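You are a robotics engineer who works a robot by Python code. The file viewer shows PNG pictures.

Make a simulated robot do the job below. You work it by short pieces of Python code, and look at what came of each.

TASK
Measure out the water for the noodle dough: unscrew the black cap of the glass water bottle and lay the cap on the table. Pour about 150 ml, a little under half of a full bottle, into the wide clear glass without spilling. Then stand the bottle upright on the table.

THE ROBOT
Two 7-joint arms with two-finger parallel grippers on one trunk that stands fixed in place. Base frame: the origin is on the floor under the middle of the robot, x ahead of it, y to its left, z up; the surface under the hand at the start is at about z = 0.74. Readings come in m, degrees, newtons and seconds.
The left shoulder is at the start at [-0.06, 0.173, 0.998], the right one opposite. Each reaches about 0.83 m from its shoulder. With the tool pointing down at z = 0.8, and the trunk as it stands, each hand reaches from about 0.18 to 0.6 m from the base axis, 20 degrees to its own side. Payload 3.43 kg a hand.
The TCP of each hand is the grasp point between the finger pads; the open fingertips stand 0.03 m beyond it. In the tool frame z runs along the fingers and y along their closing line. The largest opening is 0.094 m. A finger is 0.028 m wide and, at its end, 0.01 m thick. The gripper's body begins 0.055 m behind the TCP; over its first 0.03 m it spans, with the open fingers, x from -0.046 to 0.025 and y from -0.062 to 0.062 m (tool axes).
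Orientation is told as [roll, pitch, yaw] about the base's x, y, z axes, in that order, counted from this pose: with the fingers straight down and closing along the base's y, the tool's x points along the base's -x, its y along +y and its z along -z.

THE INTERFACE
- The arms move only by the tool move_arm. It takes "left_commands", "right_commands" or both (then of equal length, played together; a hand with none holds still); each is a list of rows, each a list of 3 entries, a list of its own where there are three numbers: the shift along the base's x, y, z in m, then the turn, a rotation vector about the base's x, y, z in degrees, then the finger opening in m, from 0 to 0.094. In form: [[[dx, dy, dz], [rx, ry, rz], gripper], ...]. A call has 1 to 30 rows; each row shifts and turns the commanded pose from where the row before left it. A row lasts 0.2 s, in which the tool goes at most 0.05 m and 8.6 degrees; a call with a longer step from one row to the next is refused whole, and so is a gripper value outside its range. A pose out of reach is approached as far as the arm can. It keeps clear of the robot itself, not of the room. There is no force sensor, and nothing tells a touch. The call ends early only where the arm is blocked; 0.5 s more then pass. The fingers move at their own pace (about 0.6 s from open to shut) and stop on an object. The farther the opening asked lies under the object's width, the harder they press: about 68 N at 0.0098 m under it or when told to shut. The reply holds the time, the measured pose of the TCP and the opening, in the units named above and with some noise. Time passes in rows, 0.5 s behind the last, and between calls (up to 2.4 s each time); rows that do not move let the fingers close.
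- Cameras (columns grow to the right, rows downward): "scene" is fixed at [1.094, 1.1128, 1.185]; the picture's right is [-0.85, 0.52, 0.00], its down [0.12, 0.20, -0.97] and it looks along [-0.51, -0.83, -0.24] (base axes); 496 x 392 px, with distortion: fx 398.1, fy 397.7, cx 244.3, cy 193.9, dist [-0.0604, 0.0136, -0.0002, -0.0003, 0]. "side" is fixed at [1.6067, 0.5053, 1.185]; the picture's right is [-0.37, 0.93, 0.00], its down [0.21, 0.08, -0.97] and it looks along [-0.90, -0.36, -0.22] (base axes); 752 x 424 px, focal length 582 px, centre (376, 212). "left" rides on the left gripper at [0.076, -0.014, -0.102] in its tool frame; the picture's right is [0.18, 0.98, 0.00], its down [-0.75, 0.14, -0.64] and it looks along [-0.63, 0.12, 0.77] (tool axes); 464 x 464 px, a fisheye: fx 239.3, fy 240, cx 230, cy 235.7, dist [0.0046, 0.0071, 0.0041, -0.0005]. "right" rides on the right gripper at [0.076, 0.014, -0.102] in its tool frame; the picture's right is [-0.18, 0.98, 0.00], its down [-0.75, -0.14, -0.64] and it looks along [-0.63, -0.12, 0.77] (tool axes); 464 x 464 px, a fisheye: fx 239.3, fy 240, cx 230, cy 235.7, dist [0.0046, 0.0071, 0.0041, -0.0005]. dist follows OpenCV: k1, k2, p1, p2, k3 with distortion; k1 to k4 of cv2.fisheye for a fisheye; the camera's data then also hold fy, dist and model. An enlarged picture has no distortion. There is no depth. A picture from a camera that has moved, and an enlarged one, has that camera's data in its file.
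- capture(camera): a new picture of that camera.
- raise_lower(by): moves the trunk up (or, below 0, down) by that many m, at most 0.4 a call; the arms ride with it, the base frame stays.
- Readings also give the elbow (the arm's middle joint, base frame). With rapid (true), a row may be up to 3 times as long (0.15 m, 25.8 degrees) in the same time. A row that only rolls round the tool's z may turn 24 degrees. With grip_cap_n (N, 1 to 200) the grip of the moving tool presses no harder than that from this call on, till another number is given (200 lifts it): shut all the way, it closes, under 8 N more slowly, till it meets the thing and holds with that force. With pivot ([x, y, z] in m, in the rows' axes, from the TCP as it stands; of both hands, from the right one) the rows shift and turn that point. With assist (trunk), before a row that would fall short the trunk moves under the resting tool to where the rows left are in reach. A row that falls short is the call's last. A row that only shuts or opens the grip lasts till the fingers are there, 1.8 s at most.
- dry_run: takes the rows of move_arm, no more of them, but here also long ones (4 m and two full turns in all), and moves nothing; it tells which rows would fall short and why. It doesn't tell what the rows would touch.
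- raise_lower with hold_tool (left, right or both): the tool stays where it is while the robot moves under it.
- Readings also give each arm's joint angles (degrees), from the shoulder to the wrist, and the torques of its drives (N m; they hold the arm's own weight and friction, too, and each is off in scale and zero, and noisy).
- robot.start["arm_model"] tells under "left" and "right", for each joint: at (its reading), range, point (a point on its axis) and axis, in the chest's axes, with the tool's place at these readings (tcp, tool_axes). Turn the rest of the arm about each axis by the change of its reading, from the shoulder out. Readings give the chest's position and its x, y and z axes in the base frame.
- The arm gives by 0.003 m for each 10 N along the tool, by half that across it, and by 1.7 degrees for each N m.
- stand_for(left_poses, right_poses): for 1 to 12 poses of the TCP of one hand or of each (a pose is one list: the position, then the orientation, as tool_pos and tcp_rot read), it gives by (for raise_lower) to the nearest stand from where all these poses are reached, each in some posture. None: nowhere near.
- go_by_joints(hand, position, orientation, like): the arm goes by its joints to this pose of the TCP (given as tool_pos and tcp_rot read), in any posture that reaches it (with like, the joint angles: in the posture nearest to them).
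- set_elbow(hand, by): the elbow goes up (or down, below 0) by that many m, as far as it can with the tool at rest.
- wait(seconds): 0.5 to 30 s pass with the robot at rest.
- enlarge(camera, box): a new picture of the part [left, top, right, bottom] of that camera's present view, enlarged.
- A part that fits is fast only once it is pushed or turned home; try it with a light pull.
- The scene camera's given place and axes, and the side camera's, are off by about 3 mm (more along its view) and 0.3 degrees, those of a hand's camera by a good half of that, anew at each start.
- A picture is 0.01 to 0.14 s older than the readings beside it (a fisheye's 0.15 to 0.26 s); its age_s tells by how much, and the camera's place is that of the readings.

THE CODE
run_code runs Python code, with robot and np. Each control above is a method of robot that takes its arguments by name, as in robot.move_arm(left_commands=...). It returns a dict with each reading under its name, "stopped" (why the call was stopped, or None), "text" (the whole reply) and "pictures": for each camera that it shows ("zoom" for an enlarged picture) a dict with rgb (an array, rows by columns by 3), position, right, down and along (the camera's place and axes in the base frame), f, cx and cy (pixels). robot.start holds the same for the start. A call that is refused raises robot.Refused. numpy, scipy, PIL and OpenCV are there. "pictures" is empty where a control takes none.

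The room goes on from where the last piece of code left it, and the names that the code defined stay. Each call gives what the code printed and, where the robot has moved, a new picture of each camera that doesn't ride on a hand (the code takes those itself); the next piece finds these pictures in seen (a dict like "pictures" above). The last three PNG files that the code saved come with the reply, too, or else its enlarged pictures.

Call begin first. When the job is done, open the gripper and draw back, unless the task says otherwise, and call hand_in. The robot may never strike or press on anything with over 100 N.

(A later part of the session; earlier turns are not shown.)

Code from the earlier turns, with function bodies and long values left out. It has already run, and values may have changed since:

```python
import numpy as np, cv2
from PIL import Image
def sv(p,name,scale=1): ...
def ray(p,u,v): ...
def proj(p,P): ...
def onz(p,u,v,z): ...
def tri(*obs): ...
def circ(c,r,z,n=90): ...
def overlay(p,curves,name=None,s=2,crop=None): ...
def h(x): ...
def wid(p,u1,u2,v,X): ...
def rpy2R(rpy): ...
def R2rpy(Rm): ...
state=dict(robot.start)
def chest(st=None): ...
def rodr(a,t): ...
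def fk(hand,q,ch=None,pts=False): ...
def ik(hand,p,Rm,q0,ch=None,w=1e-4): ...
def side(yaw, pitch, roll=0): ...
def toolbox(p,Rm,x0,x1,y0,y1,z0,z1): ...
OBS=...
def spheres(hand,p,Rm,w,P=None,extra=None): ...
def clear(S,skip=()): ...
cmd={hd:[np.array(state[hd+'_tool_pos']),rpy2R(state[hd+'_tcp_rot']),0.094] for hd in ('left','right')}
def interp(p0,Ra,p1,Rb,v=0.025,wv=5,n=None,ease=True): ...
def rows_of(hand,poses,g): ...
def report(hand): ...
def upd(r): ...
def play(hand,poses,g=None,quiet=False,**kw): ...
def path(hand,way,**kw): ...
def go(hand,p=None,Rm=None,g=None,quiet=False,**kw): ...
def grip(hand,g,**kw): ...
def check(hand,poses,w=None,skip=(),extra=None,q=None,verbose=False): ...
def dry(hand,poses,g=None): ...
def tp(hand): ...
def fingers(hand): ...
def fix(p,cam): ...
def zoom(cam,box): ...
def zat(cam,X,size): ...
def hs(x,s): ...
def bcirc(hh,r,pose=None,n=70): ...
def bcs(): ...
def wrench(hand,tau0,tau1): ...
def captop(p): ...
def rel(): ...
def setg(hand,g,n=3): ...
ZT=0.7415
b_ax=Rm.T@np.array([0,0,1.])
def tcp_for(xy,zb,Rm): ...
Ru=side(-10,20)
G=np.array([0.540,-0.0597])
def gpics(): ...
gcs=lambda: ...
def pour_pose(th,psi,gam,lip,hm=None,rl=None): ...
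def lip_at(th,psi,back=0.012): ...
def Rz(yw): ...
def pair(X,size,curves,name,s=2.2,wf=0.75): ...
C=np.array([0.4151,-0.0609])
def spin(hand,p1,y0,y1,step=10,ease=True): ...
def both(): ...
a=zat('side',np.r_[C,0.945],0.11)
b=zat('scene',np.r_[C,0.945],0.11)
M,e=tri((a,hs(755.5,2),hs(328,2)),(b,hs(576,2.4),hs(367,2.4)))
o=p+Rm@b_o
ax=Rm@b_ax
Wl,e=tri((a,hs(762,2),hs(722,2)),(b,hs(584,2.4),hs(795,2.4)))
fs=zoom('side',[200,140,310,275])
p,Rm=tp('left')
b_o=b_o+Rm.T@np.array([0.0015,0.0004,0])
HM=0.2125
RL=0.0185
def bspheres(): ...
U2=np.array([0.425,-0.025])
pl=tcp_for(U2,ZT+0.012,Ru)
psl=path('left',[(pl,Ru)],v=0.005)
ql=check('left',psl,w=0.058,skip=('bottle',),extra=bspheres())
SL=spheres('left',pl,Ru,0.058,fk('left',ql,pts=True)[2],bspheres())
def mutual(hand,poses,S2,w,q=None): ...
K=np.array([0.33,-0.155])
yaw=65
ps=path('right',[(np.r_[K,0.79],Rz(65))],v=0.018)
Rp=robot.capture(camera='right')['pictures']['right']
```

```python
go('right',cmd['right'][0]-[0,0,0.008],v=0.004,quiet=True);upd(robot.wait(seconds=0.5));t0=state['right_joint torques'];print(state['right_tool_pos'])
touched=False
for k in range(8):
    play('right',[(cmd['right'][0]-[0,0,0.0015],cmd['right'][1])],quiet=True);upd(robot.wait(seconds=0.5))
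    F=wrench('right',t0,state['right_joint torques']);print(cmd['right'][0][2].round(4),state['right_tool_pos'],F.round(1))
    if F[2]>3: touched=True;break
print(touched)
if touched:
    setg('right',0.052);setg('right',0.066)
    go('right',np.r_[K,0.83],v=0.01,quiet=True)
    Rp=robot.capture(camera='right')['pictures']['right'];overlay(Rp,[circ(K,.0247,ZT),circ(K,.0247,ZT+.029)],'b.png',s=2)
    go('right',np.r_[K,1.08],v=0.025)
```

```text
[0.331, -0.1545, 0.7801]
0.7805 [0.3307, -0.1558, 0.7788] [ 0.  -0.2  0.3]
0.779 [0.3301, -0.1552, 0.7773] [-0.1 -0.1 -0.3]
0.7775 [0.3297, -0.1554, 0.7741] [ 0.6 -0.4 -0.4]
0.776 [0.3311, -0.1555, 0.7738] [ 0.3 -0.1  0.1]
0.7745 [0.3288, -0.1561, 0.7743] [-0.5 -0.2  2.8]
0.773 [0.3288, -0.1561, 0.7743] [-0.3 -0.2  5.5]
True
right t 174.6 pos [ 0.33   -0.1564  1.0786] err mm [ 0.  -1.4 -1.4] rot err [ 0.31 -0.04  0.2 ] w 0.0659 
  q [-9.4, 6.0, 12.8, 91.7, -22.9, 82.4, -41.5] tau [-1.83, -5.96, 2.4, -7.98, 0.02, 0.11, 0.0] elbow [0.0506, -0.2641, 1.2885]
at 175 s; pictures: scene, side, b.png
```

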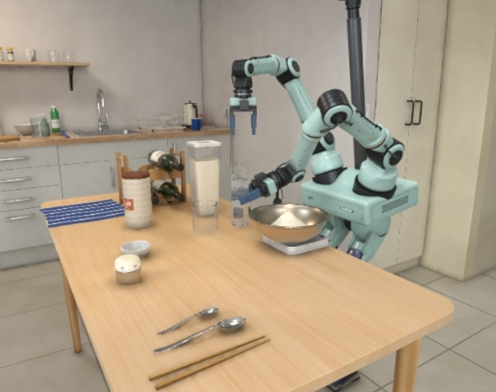

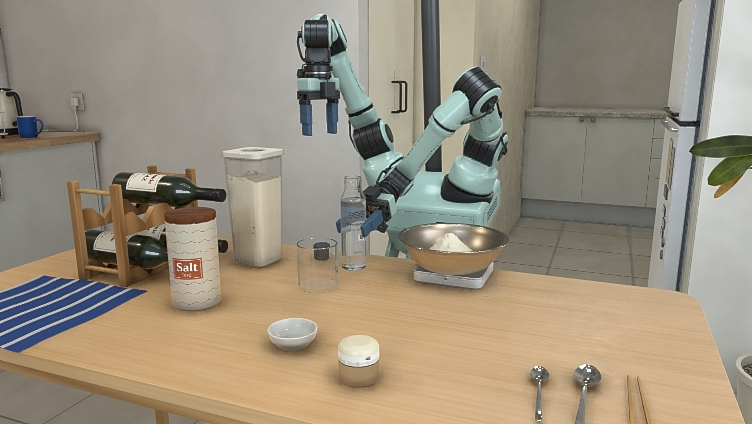

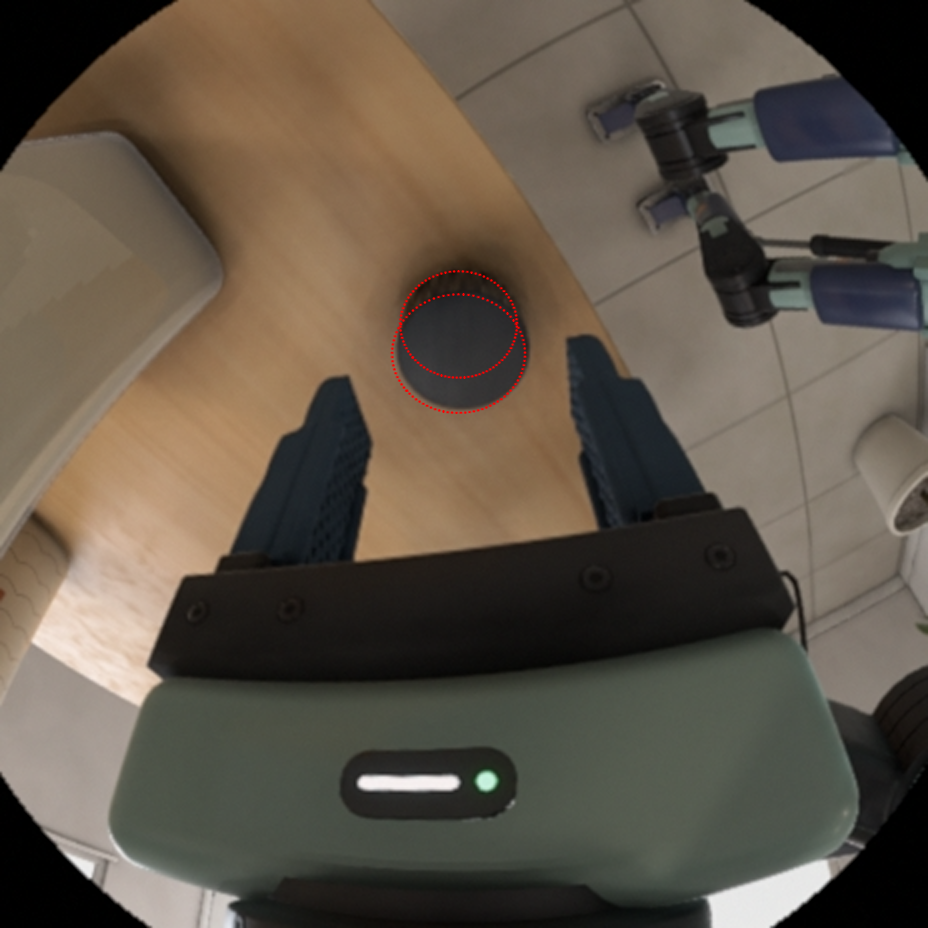

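```python
go('right',[0.30,-0.28,1.2],Rz(0),g=0.094,v=0.03,wv=7)
OBS['cap']=(K,.026,.772)
hh=np.arange(0.007,HM,0.0002)+0.0001
rin=np.interp(hh,[0,.1625,.1845,HM],[.0266,.0266,.0172,.0172])
def Vret(th,head=0):
    t=np.radians(th)
    # water where  h*cos t - x*sin t < HM*cos t - rl*sin t + head
    x0=np.clip(((hh-HM)*np.cos(t)+.0172*np.sin(t)-head)/np.sin(t)/rin,-1,1)
    return (rin**2*(np.arccos(x0)-x0*np.sqrt(1-x0**2))).sum()*0.0002*1e6
V0=np.pi*.0266**2*(.160-.007)*1e6;print('V0',V0)
for th in range(60,92,2): print(th,round(V0-Vret(th),1),round(V0-Vret(th,0.002),1))
PSI,GAM=8,-12
def lip_at(th,psi=None,back=0.012):
    psi=PSI if psi is None else psi
    d=np.array([np.cos(np.radians(psi)),np.sin(np.radians(psi))])
    z=np.interp(th,[0,20,40,55,62,68,75,90],[1.01,0.995,0.955,0.912,0.889,0.874,0.865,0.859])
    bk=np.interp(th,[0,20,40,55,90],[0.095,0.07,0.035,back,back])
    return np.r_[G-d*bk,z]
def PP(th): return pour_pose(th,PSI,GAM,lip_at(th))
ps0=path('left',[PP(0)],v=0.008)
ps=ps0+[PP(t) for t in range(3,93,3)]
check('left',ps,w=0.058,skip=('bottle',),extra=bspheres());dry('left',ps)
for t in (55,62,68,75,82,88):
    p,Rm=PP(t);print(t,{k:(float(v[0]),v[1]) for k,v in clear(spheres('left',p,Rm,.058,None,bspheres()),('bottle',)).items() if v[0]<.06})
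```

```text
right t 177.9 pos [ 0.2998 -0.2822  1.1977] err mm [-0.2 -2.2 -2.3] rot err [ 0.2 -0.3  0. ] w 0.0939 
  q [-4.1, -0.1, 6.3, 69.0, -21.7, 104.6, 2.1] tau [-0.72, -5.26, 2.0, -7.07, 0.09, 0.02, 0.04] elbow [0.0176, -0.2757, 1.2914]
V0 340.0983905900211
60 -27.5 -33.2
62 -22.3 -28.6
64 -16.4 -23.3
66 -9.3 -16.9
68 -1.0 -9.4
70 9.0 -0.3
72 21.4 10.8
74 36.8 24.8
76 56.7 42.7
78 83.3 66.8
80 117.2 98.9
82 154.3 135.4
84 192.3 173.5
86 229.7 211.5
88 265.1 248.1
90 296.7 281.7
clear {'table': (0.014, 'bottle'), 'bowl': (0.042, 'body'), 'glass': (0.01, 'bottle'), 'flour': (0.091, 'finger'), 'cap': (0.031, 'brim')} q_end [  1.  62.  54.  61. -39.  82.  48.] maxerr 0.0 max wrist dist 0.569
every row is in reach
55 {'table': (0.045, 'brim'), 'glass': (0.031, 'bottle'), 'cap': (0.037, 'brim')}
62 {'table': (0.043, 'brim'), 'glass': (0.019, 'bottle'), 'cap': (0.031, 'brim')}
68 {'table': (0.047, 'brim'), 'glass': (0.011, 'bottle'), 'cap': (0.032, 'brim')}
75 {'glass': (0.01, 'bottle'), 'cap': (0.043, 'brim')}
82 {'glass': (0.012, 'bottle')}
88 {'glass': (0.014, 'bottle')}
at 178 s; pictures: scene, side
```

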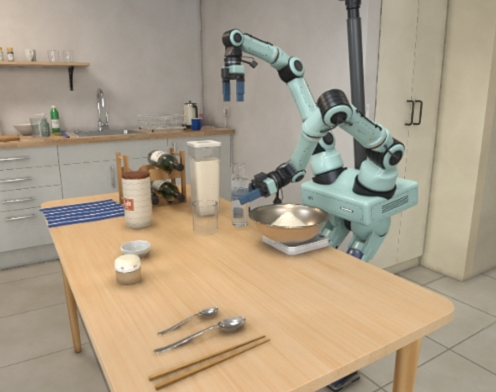

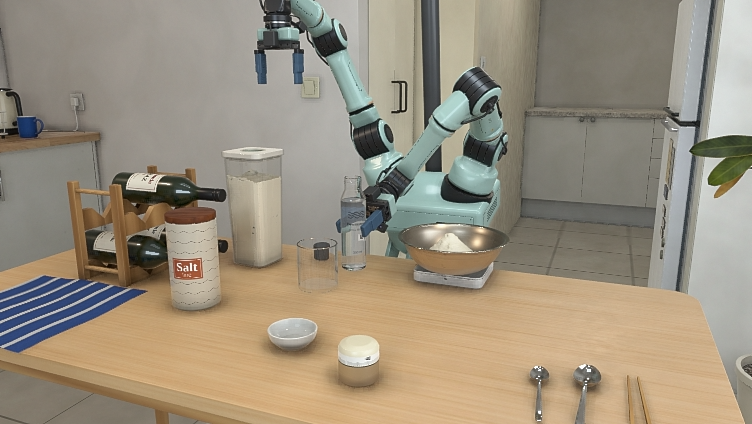

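```python
from scipy.interpolate import PchipInterpolator as PC
_z=PC([0,20,40,55,62,68,75,90],[1.01,0.995,0.955,0.913,0.891,0.877,0.868,0.861]);_b=PC([0,20,40,55,90],[0.095,0.065,0.028,0.012,0.012])
LOFF=np.zeros(3)
def lip_at(th):
    d=np.array([np.cos(np.radians(PSI)),np.sin(np.radians(PSI))])
    return np.r_[G-d*_b(th),_z(th)]+LOFF
TH=0
def tilt(to,rate=1.5,ease=True,quiet=True):
    global TH
    n=max(1,int(np.ceil(abs(to-TH)/rate*(1.5 if ease else 1))));t=np.arange(1,n+1)/n
    if ease:t=t*t*(3-2*t)
    play('left',[PP(TH+(to-TH)*s) for s in t],quiet=quiet);TH=to
def actual():
    p,Rm=tp('left');ax=Rm@b_ax;th=np.degrees(np.arccos(ax[2]));dn=-(np.array([0,0,1.])-ax*ax[2]);dn/=np.linalg.norm(dn)
    return th,p+Rm@b_o+ax*HM+dn*RL
def bcs(): return [bcirc(0,.029),bcirc(.1625,.029),bcirc(.1845,.0194),bcirc(HM,.0194)]
play('left',path('left',[PP(0)],v=0.006))
tilt(25,2,quiet=False);tilt(50,1.7,quiet=False);upd(robot.wait(seconds=1));print(actual(),lip_at(TH))
pair(np.r_[G-[0.05,0],0.85],0.26,bcs()+[circ(G,.0433,.8375)],'a.png',wf=1.1)
```

```text
left t 181.7 pos [ 0.4102 -0.0722  0.8992] err mm [-0.7  0.3  0.1] rot err [-0.02 -0.1   0.2 ] w 0.0573 
  q [-11.6, 44.7, 27.4, 125.1, -150.2, 71.9, 134.0] tau [-6.93, -15.15, 6.59, -4.37, -1.56, 1.77, -0.02] elbow [0.2099, 0.1819, 1.1797]
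left t 185.7 pos [ 0.407  -0.073   0.9019] err mm [ 0.5  0.1 -0.2] rot err [-0.11 -0.19  0.13] w 0.0573 
  q [-8.9, 36.1, 32.3, 117.7, -118.4, 44.8, 116.9] tau [-5.85, -15.48, 6.72, -5.78, -1.41, 0.39, 0.05] elbow [0.1816, 0.2075, 1.2126]
left t 190.4 pos [ 0.4174 -0.0713  0.8828] err mm [-1.2  0.1 -0.4] rot err [ 0.09 -0.23  0.13] w 0.0573 
  q [-1.9, 41.3, 38.4, 100.3, -71.1, 40.7, 74.1] tau [-6.62, -16.14, 7.64, -5.69, -0.28, -0.77, -0.02] elbow [0.2032, 0.2225, 1.1795]
(np.float64(49.81677162731309), array([ 0.5242, -0.0616,  0.928 ])) [ 0.5255 -0.0617  0.9279]
at 191 s; pictures: scene, side, a.png
```

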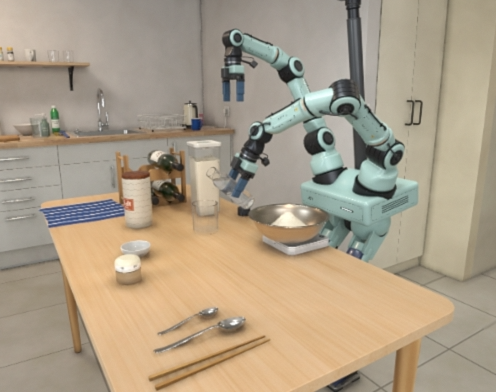

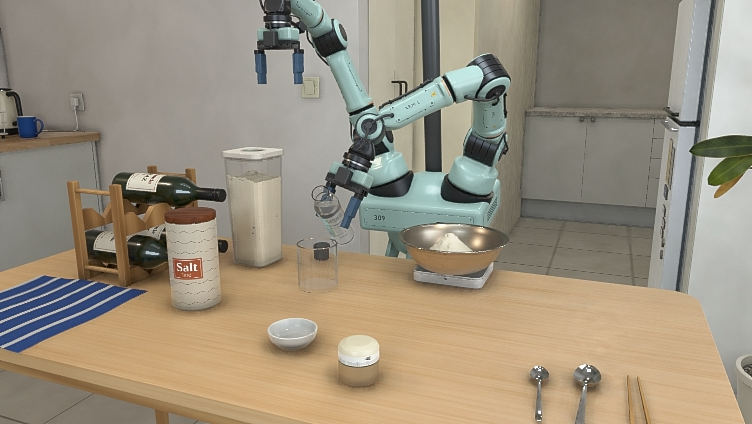

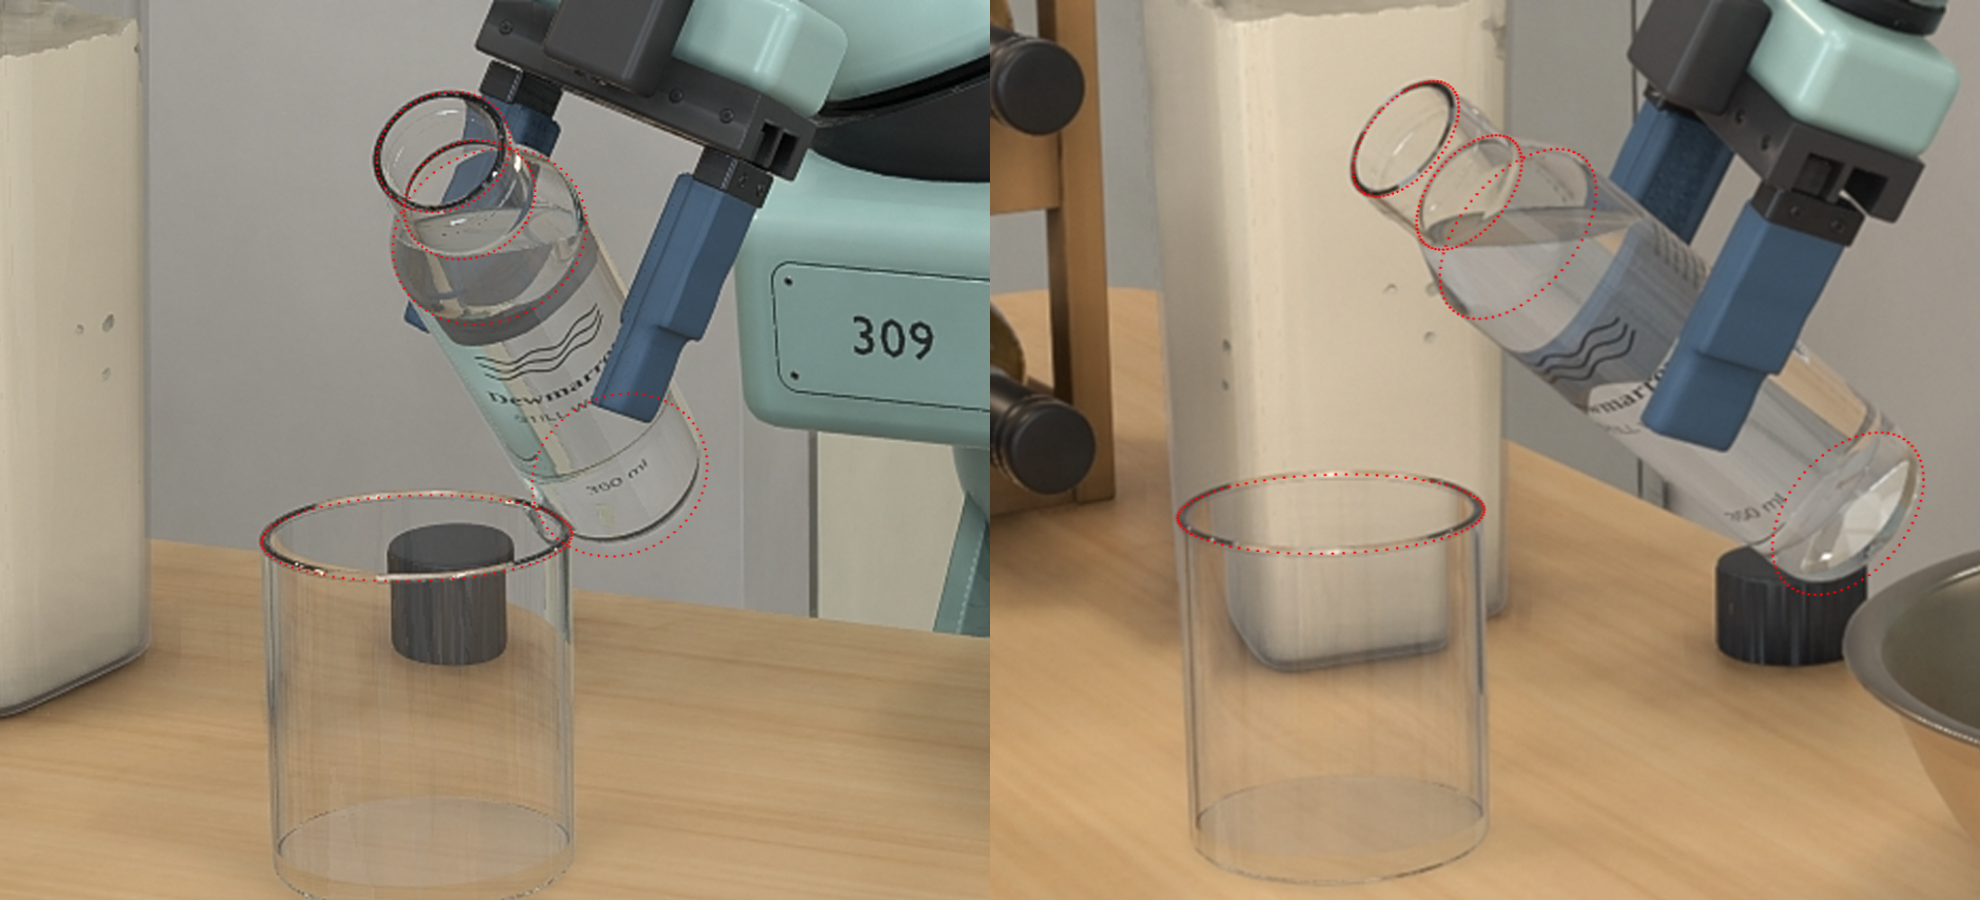

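```python
tilt(64,1.0);upd(robot.wait(seconds=1));report('left');print(actual(),lip_at(TH))
pair(np.r_[G-[0.02,0],0.83],0.21,[np.array([actual()[1]]),np.array([np.r_[G,.8375]])],'a.png',wf=1.1)
```

```text
left t 196.7 pos [ 0.4133 -0.0733  0.8686] err mm [-0.3 -1.2  0.3] rot err [-0.15 -0.13 -0.05] w 0.0573 
  q [2.1, 48.1, 44.2, 90.7, -55.3, 50.4, 60.1] tau [-7.0, -17.14, 8.31, -4.92, 0.2, -0.83, 0.05] elbow [0.2232, 0.23, 1.1494]
(np.float64(63.94724318401731), array([ 0.5277, -0.0626,  0.8863])) [ 0.5281 -0.0614  0.8857]
at 197 s; pictures: scene, side, a.png
```

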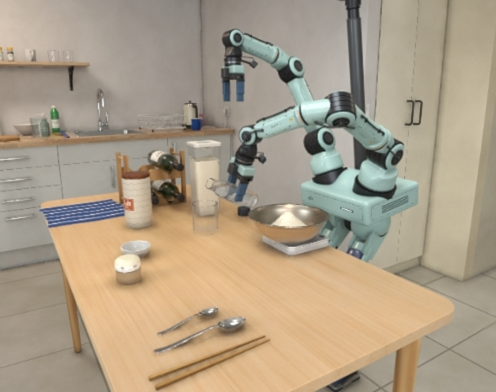

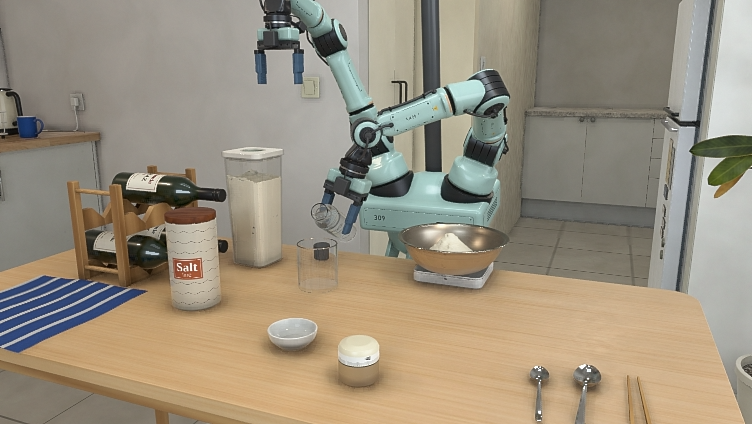

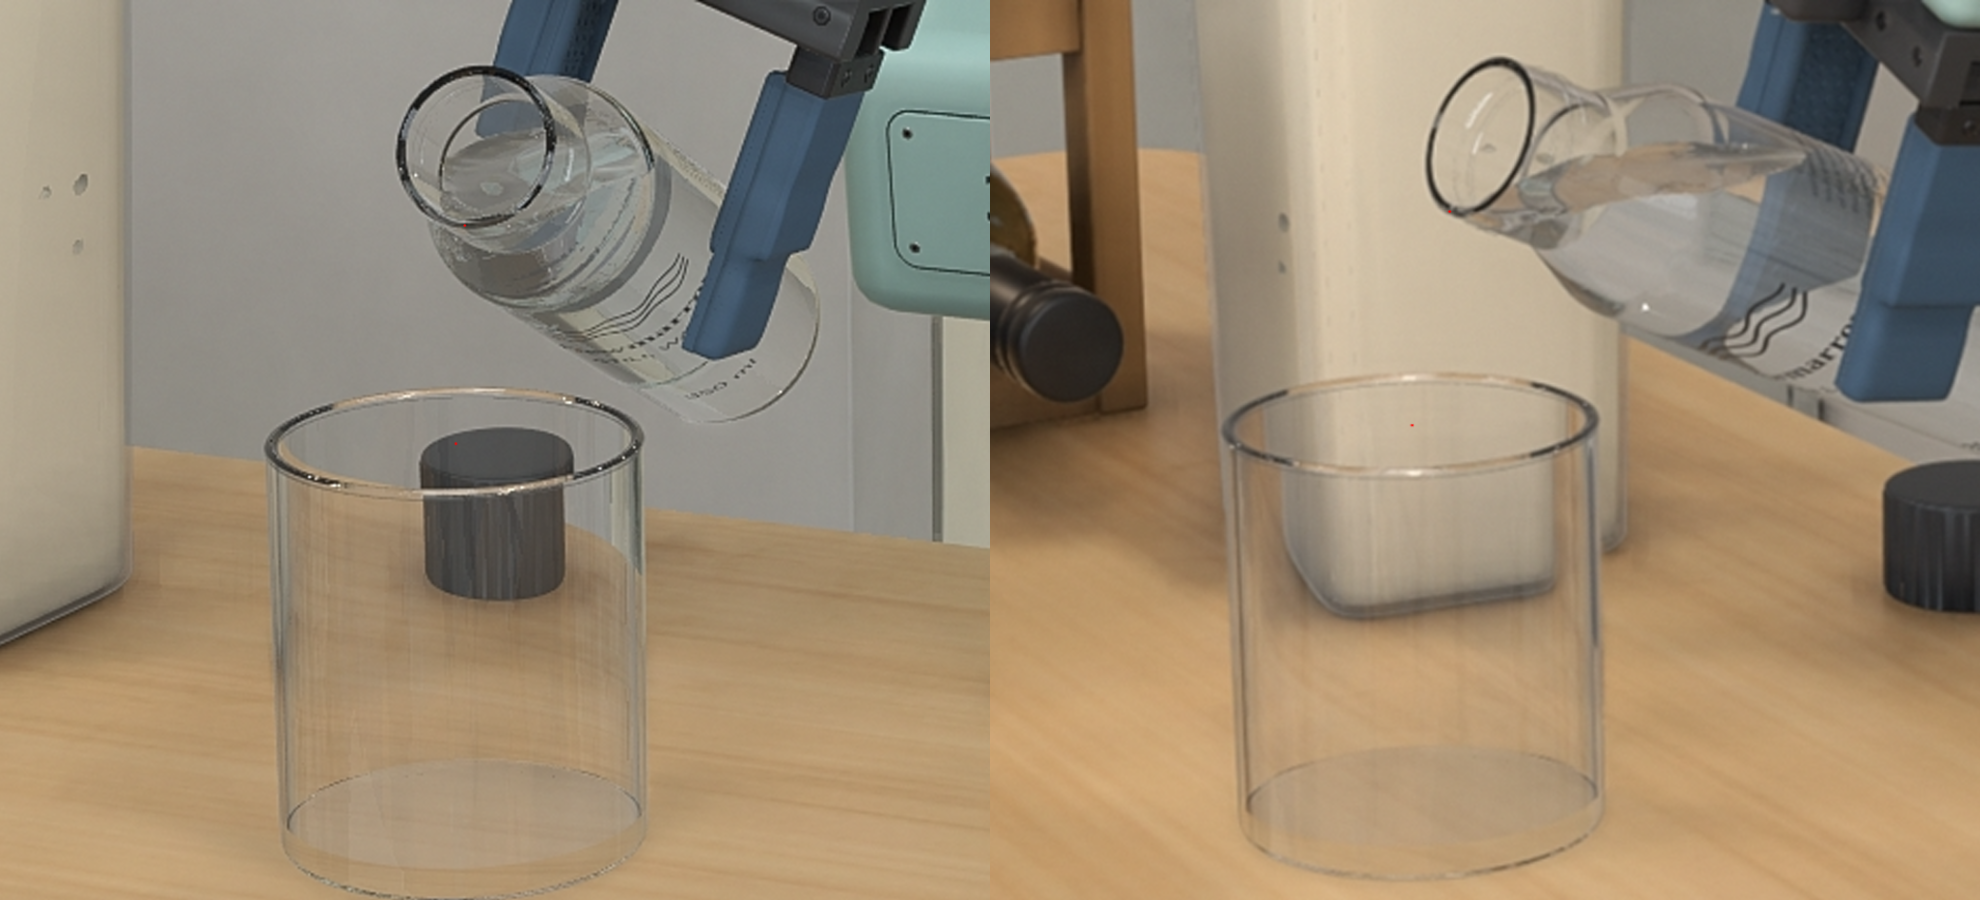

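```python
tilt(73,0.8);print(state['t'],actual())
pair(np.r_[G-[0.01,0],0.815],0.19,[],'a.png',wf=1.1)
upd(robot.wait(seconds=2));print(state['t'],actual())
pair(np.r_[G-[0.01,0],0.815],0.19,[],'b.png',wf=1.1)
```

```text
200.4 (np.float64(73.11313562087508), array([ 0.5279, -0.0619,  0.8694]))
204.3 (np.float64(73.12473927273852), array([ 0.5281, -0.0619,  0.8696]))
at 205 s; pictures: scene, side, a.png, b.png
```

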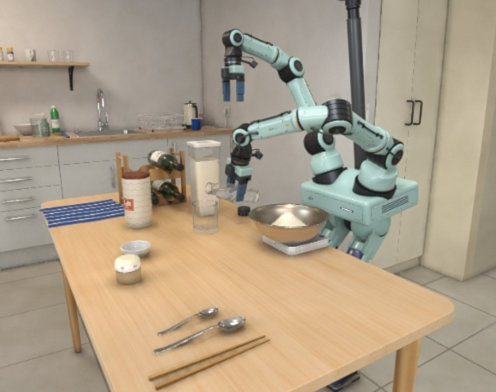

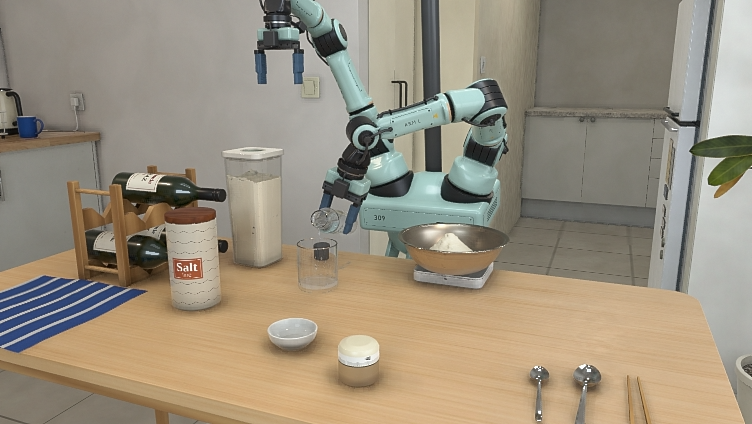

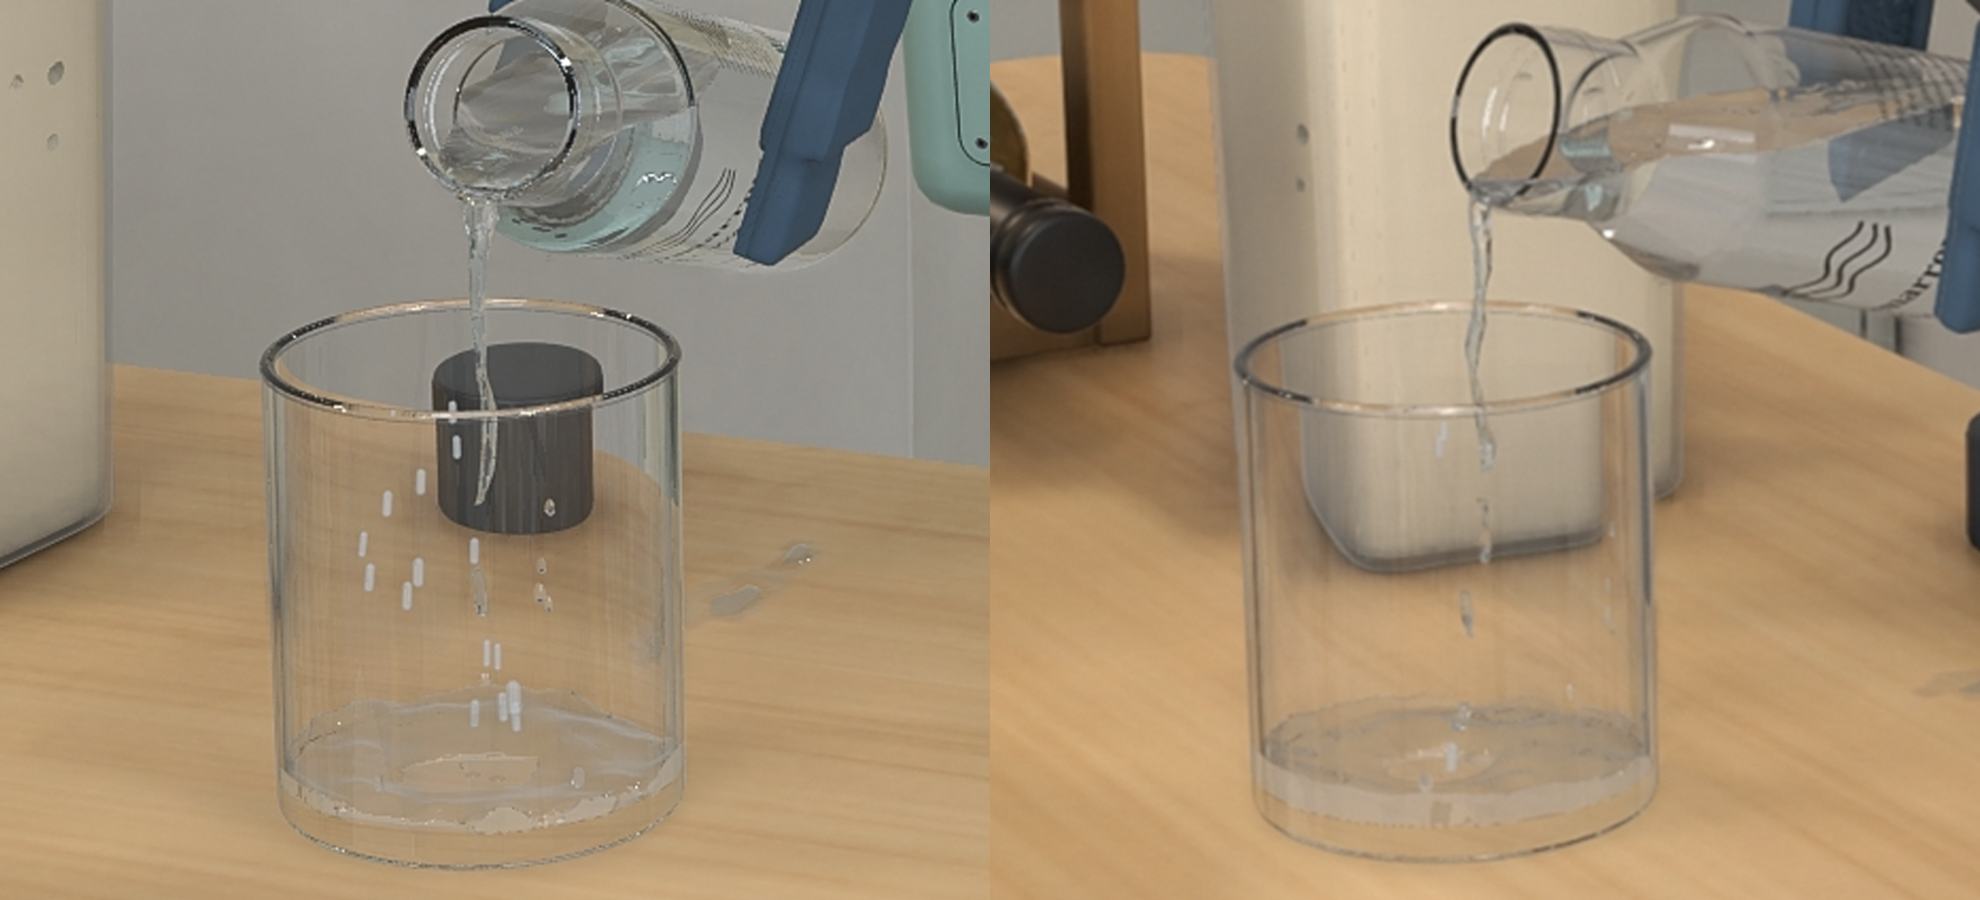

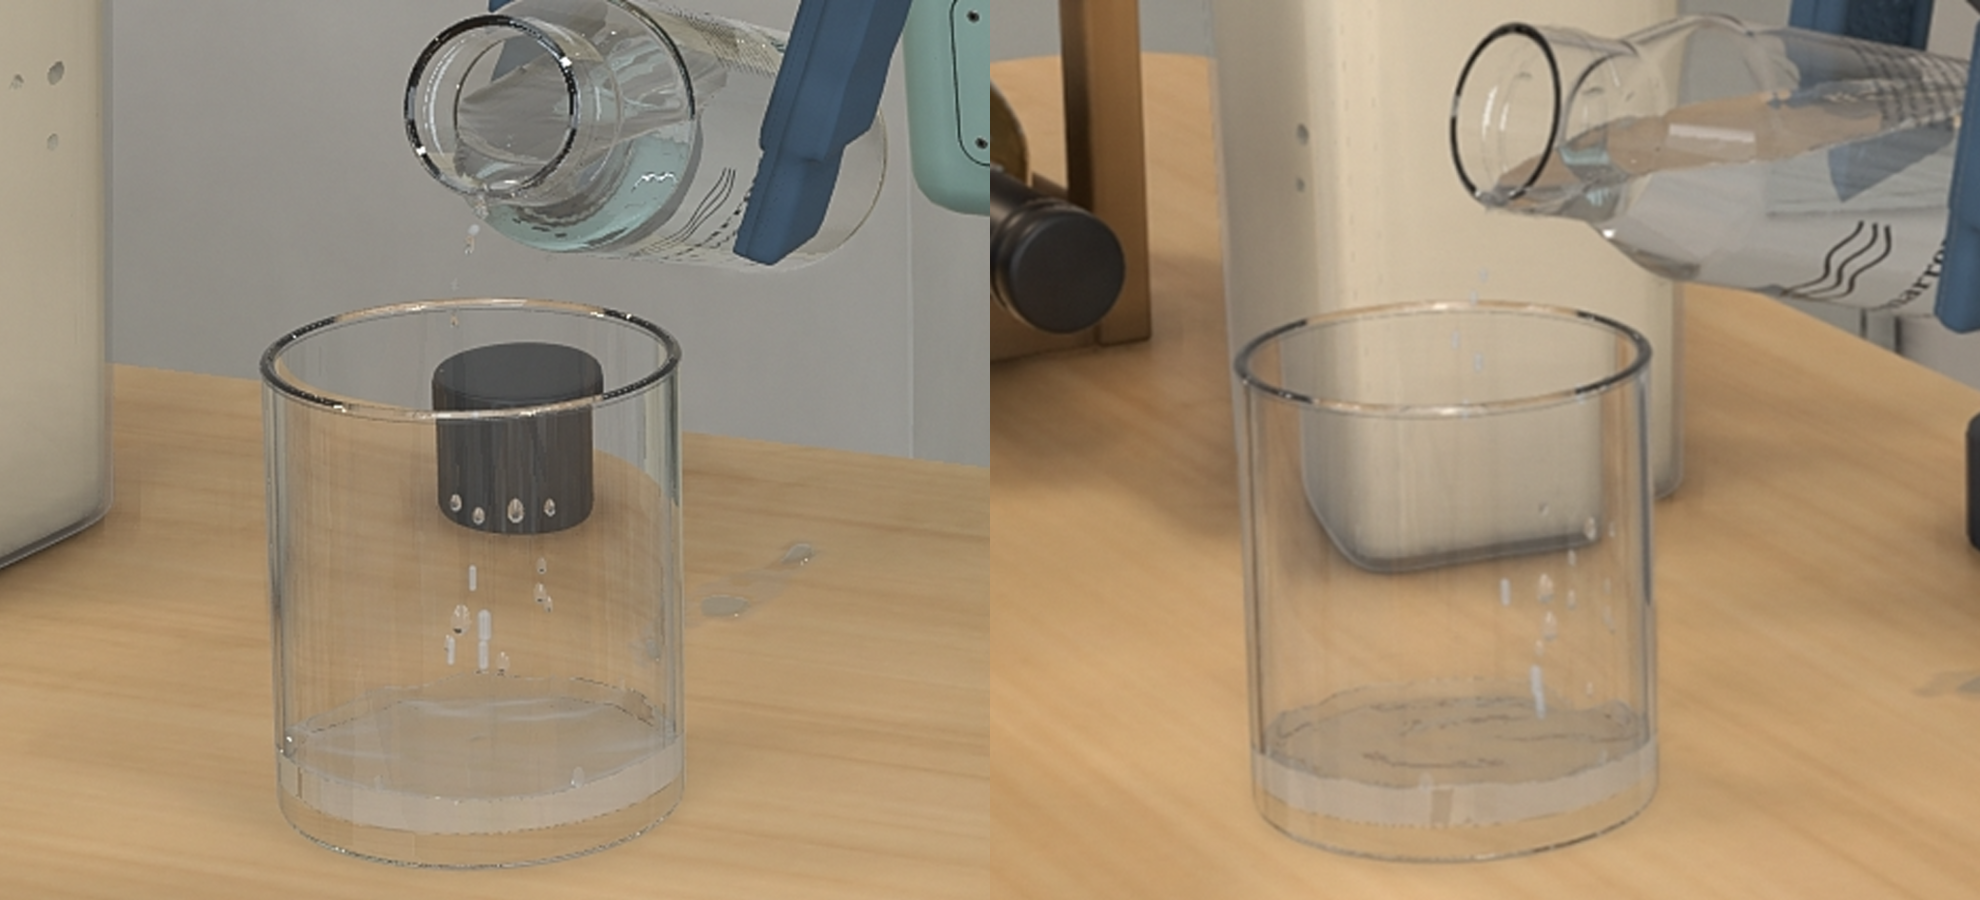

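```python
def gz(size=0.075,zc=0.768):
    return zat('side',np.r_[G,zc],size),zat('scene',np.r_[G,zc],size)
d=np.array([np.cos(np.radians(PSI)),np.sin(np.radians(PSI)),0])
n=8;ps=[]
for s in np.arange(1,n+1)/n:
    LOFF=d*0.008*s+np.array([0,0,-0.002*s]);ps.append(PP(73+5*s))
play('left',ps,quiet=True);TH=78;print(state['t'],actual())
pair(np.r_[G-[0.03,0],0.81],0.2,[],'a.png',wf=1.2)
upd(robot.wait(seconds=2.0));print(state['t'],actual())
s1,c1=gz();print(state['t'])
def ruler(p,name,s=2,zs=np.arange(0.74,0.7901,0.005),r=.0408):
    im=cv2.resize(p['rgb'],None,fx=s,fy=s,interpolation=cv2.INTER_CUBIC)
    u=np.array(p['position'][:2])-G;u/=np.linalg.norm(u)
    for z in zs:
        q=(proj(p,np.r_[G+u*r,z])[0]+.5)*s-.5;x,y=int(round(q[0])),int(round(q[1]))
        cv2.line(im,(x-12,y),(x+12,y),(255,0,0),1);cv2.putText(im,'%.3f'%z,(x+16,y+4),cv2.FONT_HERSHEY_SIMPLEX,.45,(200,0,0),1,cv2.LINE_AA)
    Image.fromarray(im).save(name)
ruler(s1,'b.png')
t=zat('side',[0.44,-0.07,0.745],0.1);overlay(t,[],'c.png',s=1.6)
```

```text
209.5 (np.float64(77.86243780455302), array([ 0.5358, -0.0612,  0.8648]))
213.5 (np.float64(77.86243780455302), array([ 0.5359, -0.0613,  0.8649]))
213.5
at 215 s; pictures: scene, side, b.png, c.png
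```

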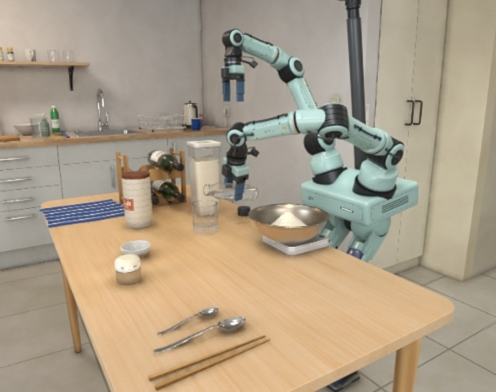

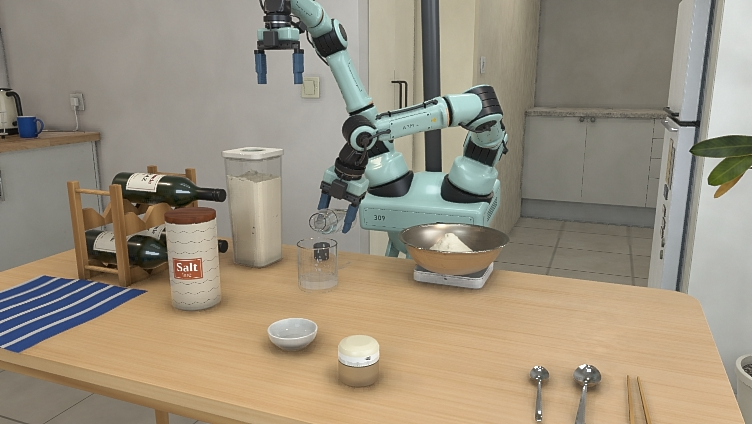

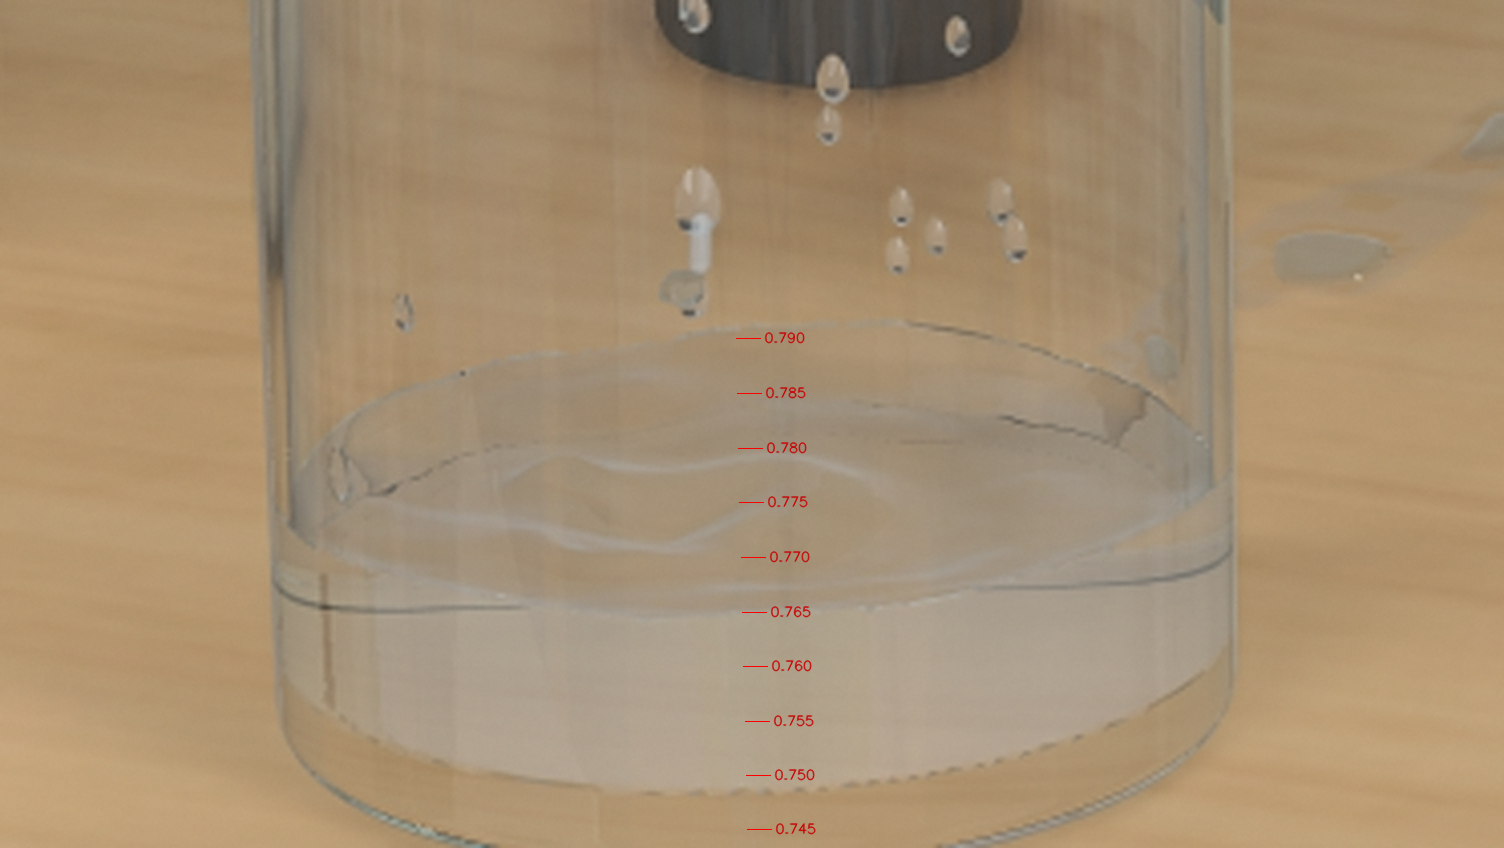

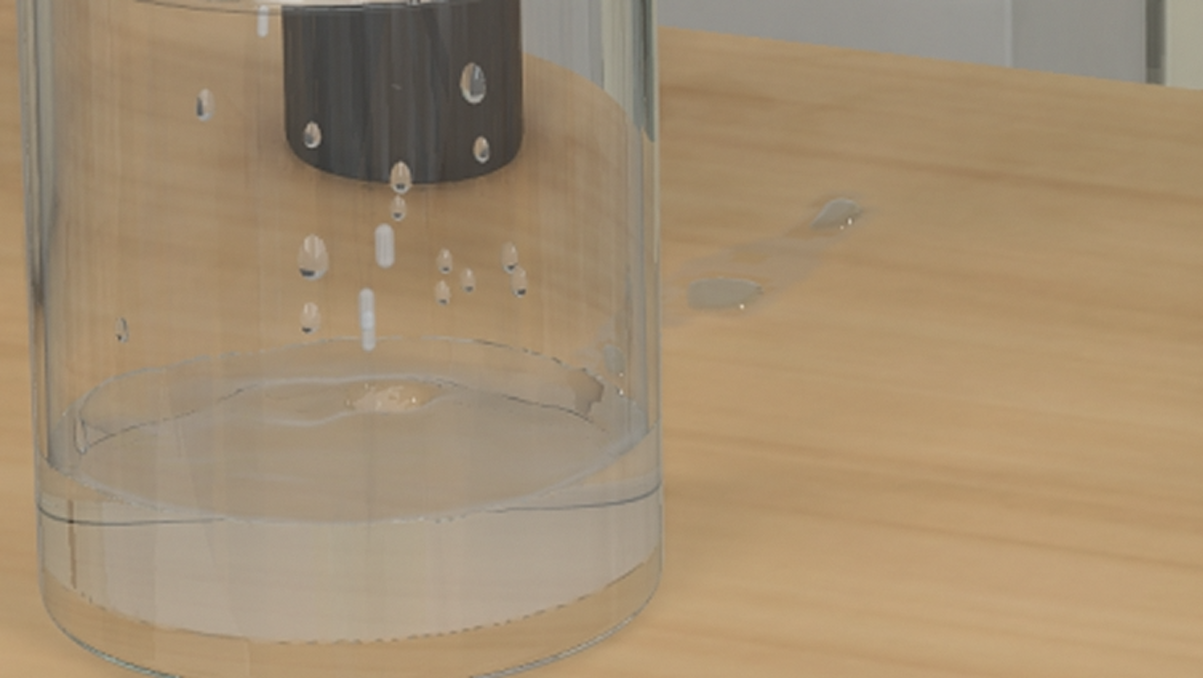

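```python
tilt(81.1,0.45,ease=False);print(state['t'],actual())
upd(robot.wait(seconds=3.0));print(state['t'],actual())
s1,c1=gz(zc=0.765);ruler(s1,'b.png');ruler(c1,'c.png',s=2.4)
```

```text
220.6 (np.float64(81.15135251171456), array([ 0.5354, -0.0593,  0.8622]))
223.7 (np.float64(81.15135251171456), array([ 0.5354, -0.0593,  0.862 ]))
at 224 s; pictures: scene, side, b.png, c.png
```

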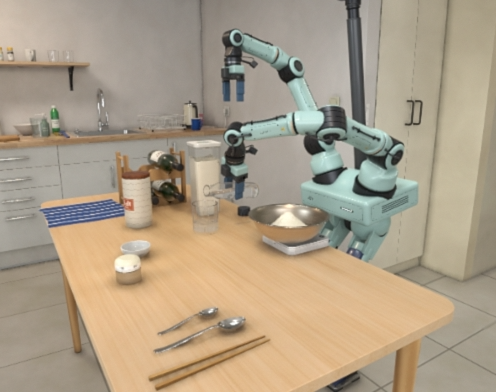

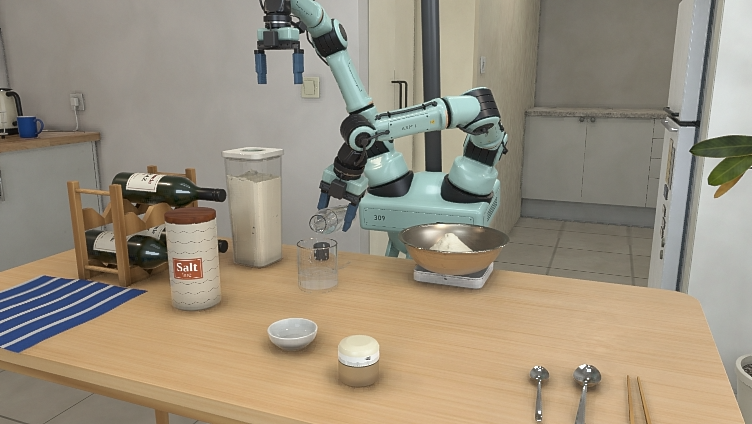

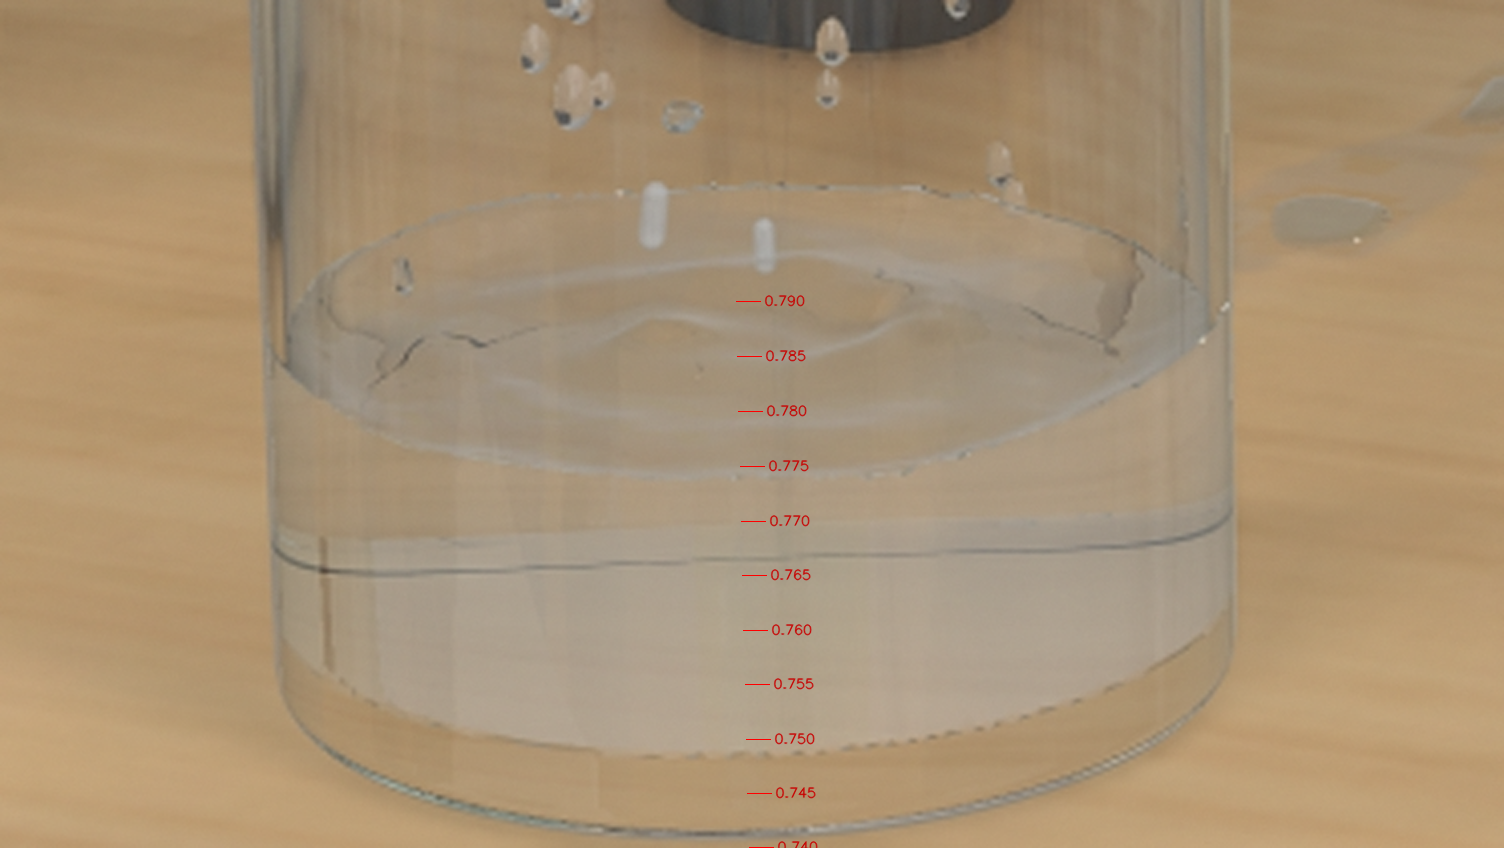

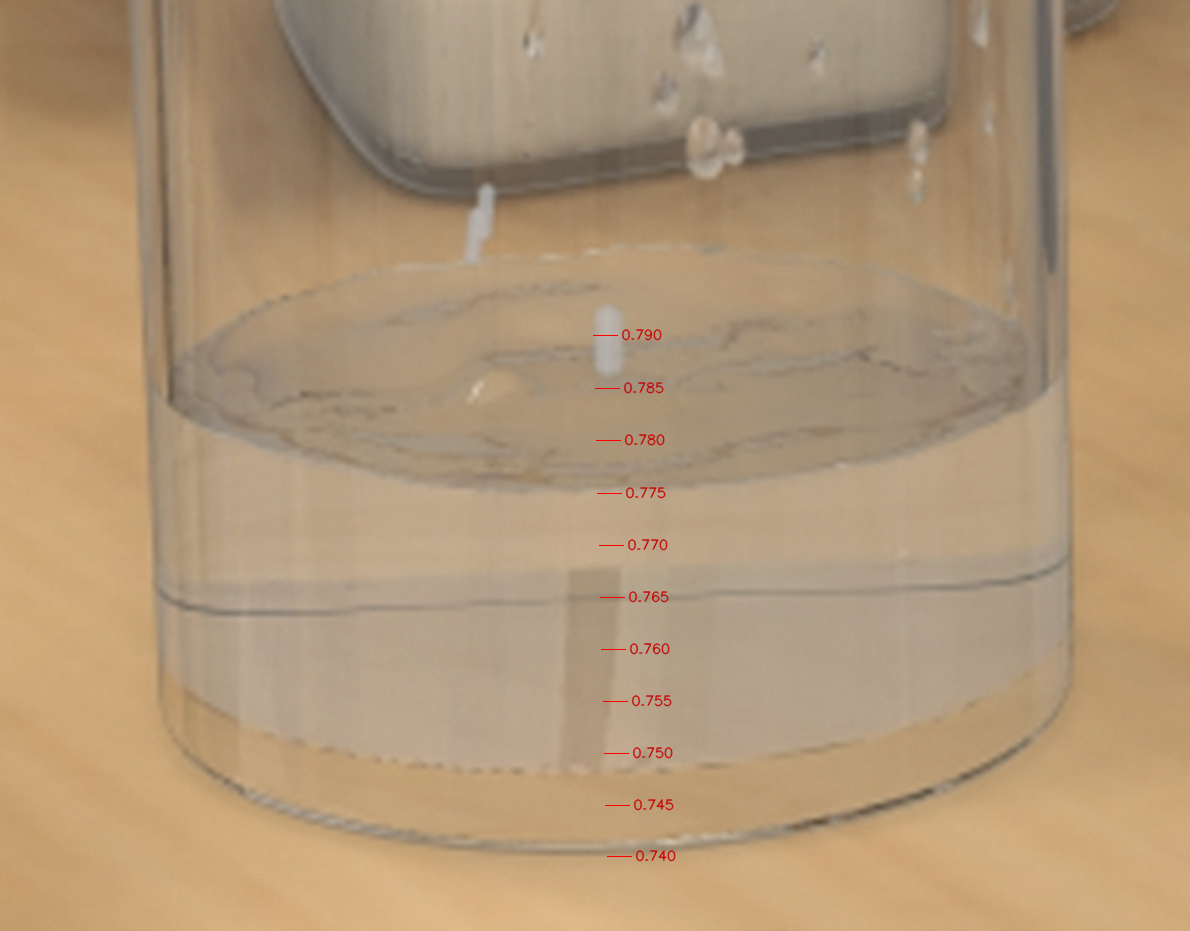

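```python
tilt(81.6,0.25,ease=False);print(state['t'],actual())
upd(robot.wait(seconds=2.0));print(state['t'],actual())
# tip back about the lip, rising a little, the lip stays over the glass
tilt(73,2.2,ease=False);print(state['t'],actual())
upd(robot.wait(seconds=4.0))
s1,c1=gz(zc=0.765);ruler(s1,'b.png');ruler(c1,'c.png',s=2.4)
pair(np.r_[G-[0.04,0],0.81],0.2,[],'a.png',wf=1.2)
```

```text
227.6 (np.float64(81.7702815249045), array([ 0.5357, -0.0593,  0.8613]))
229.7 (np.float64(81.7702815249045), array([ 0.5356, -0.0593,  0.8613]))
231.2 (np.float64(73.30025909034065), array([ 0.5352, -0.0592,  0.8673]))
at 235 s; pictures: scene, side, b.png, c.png
```

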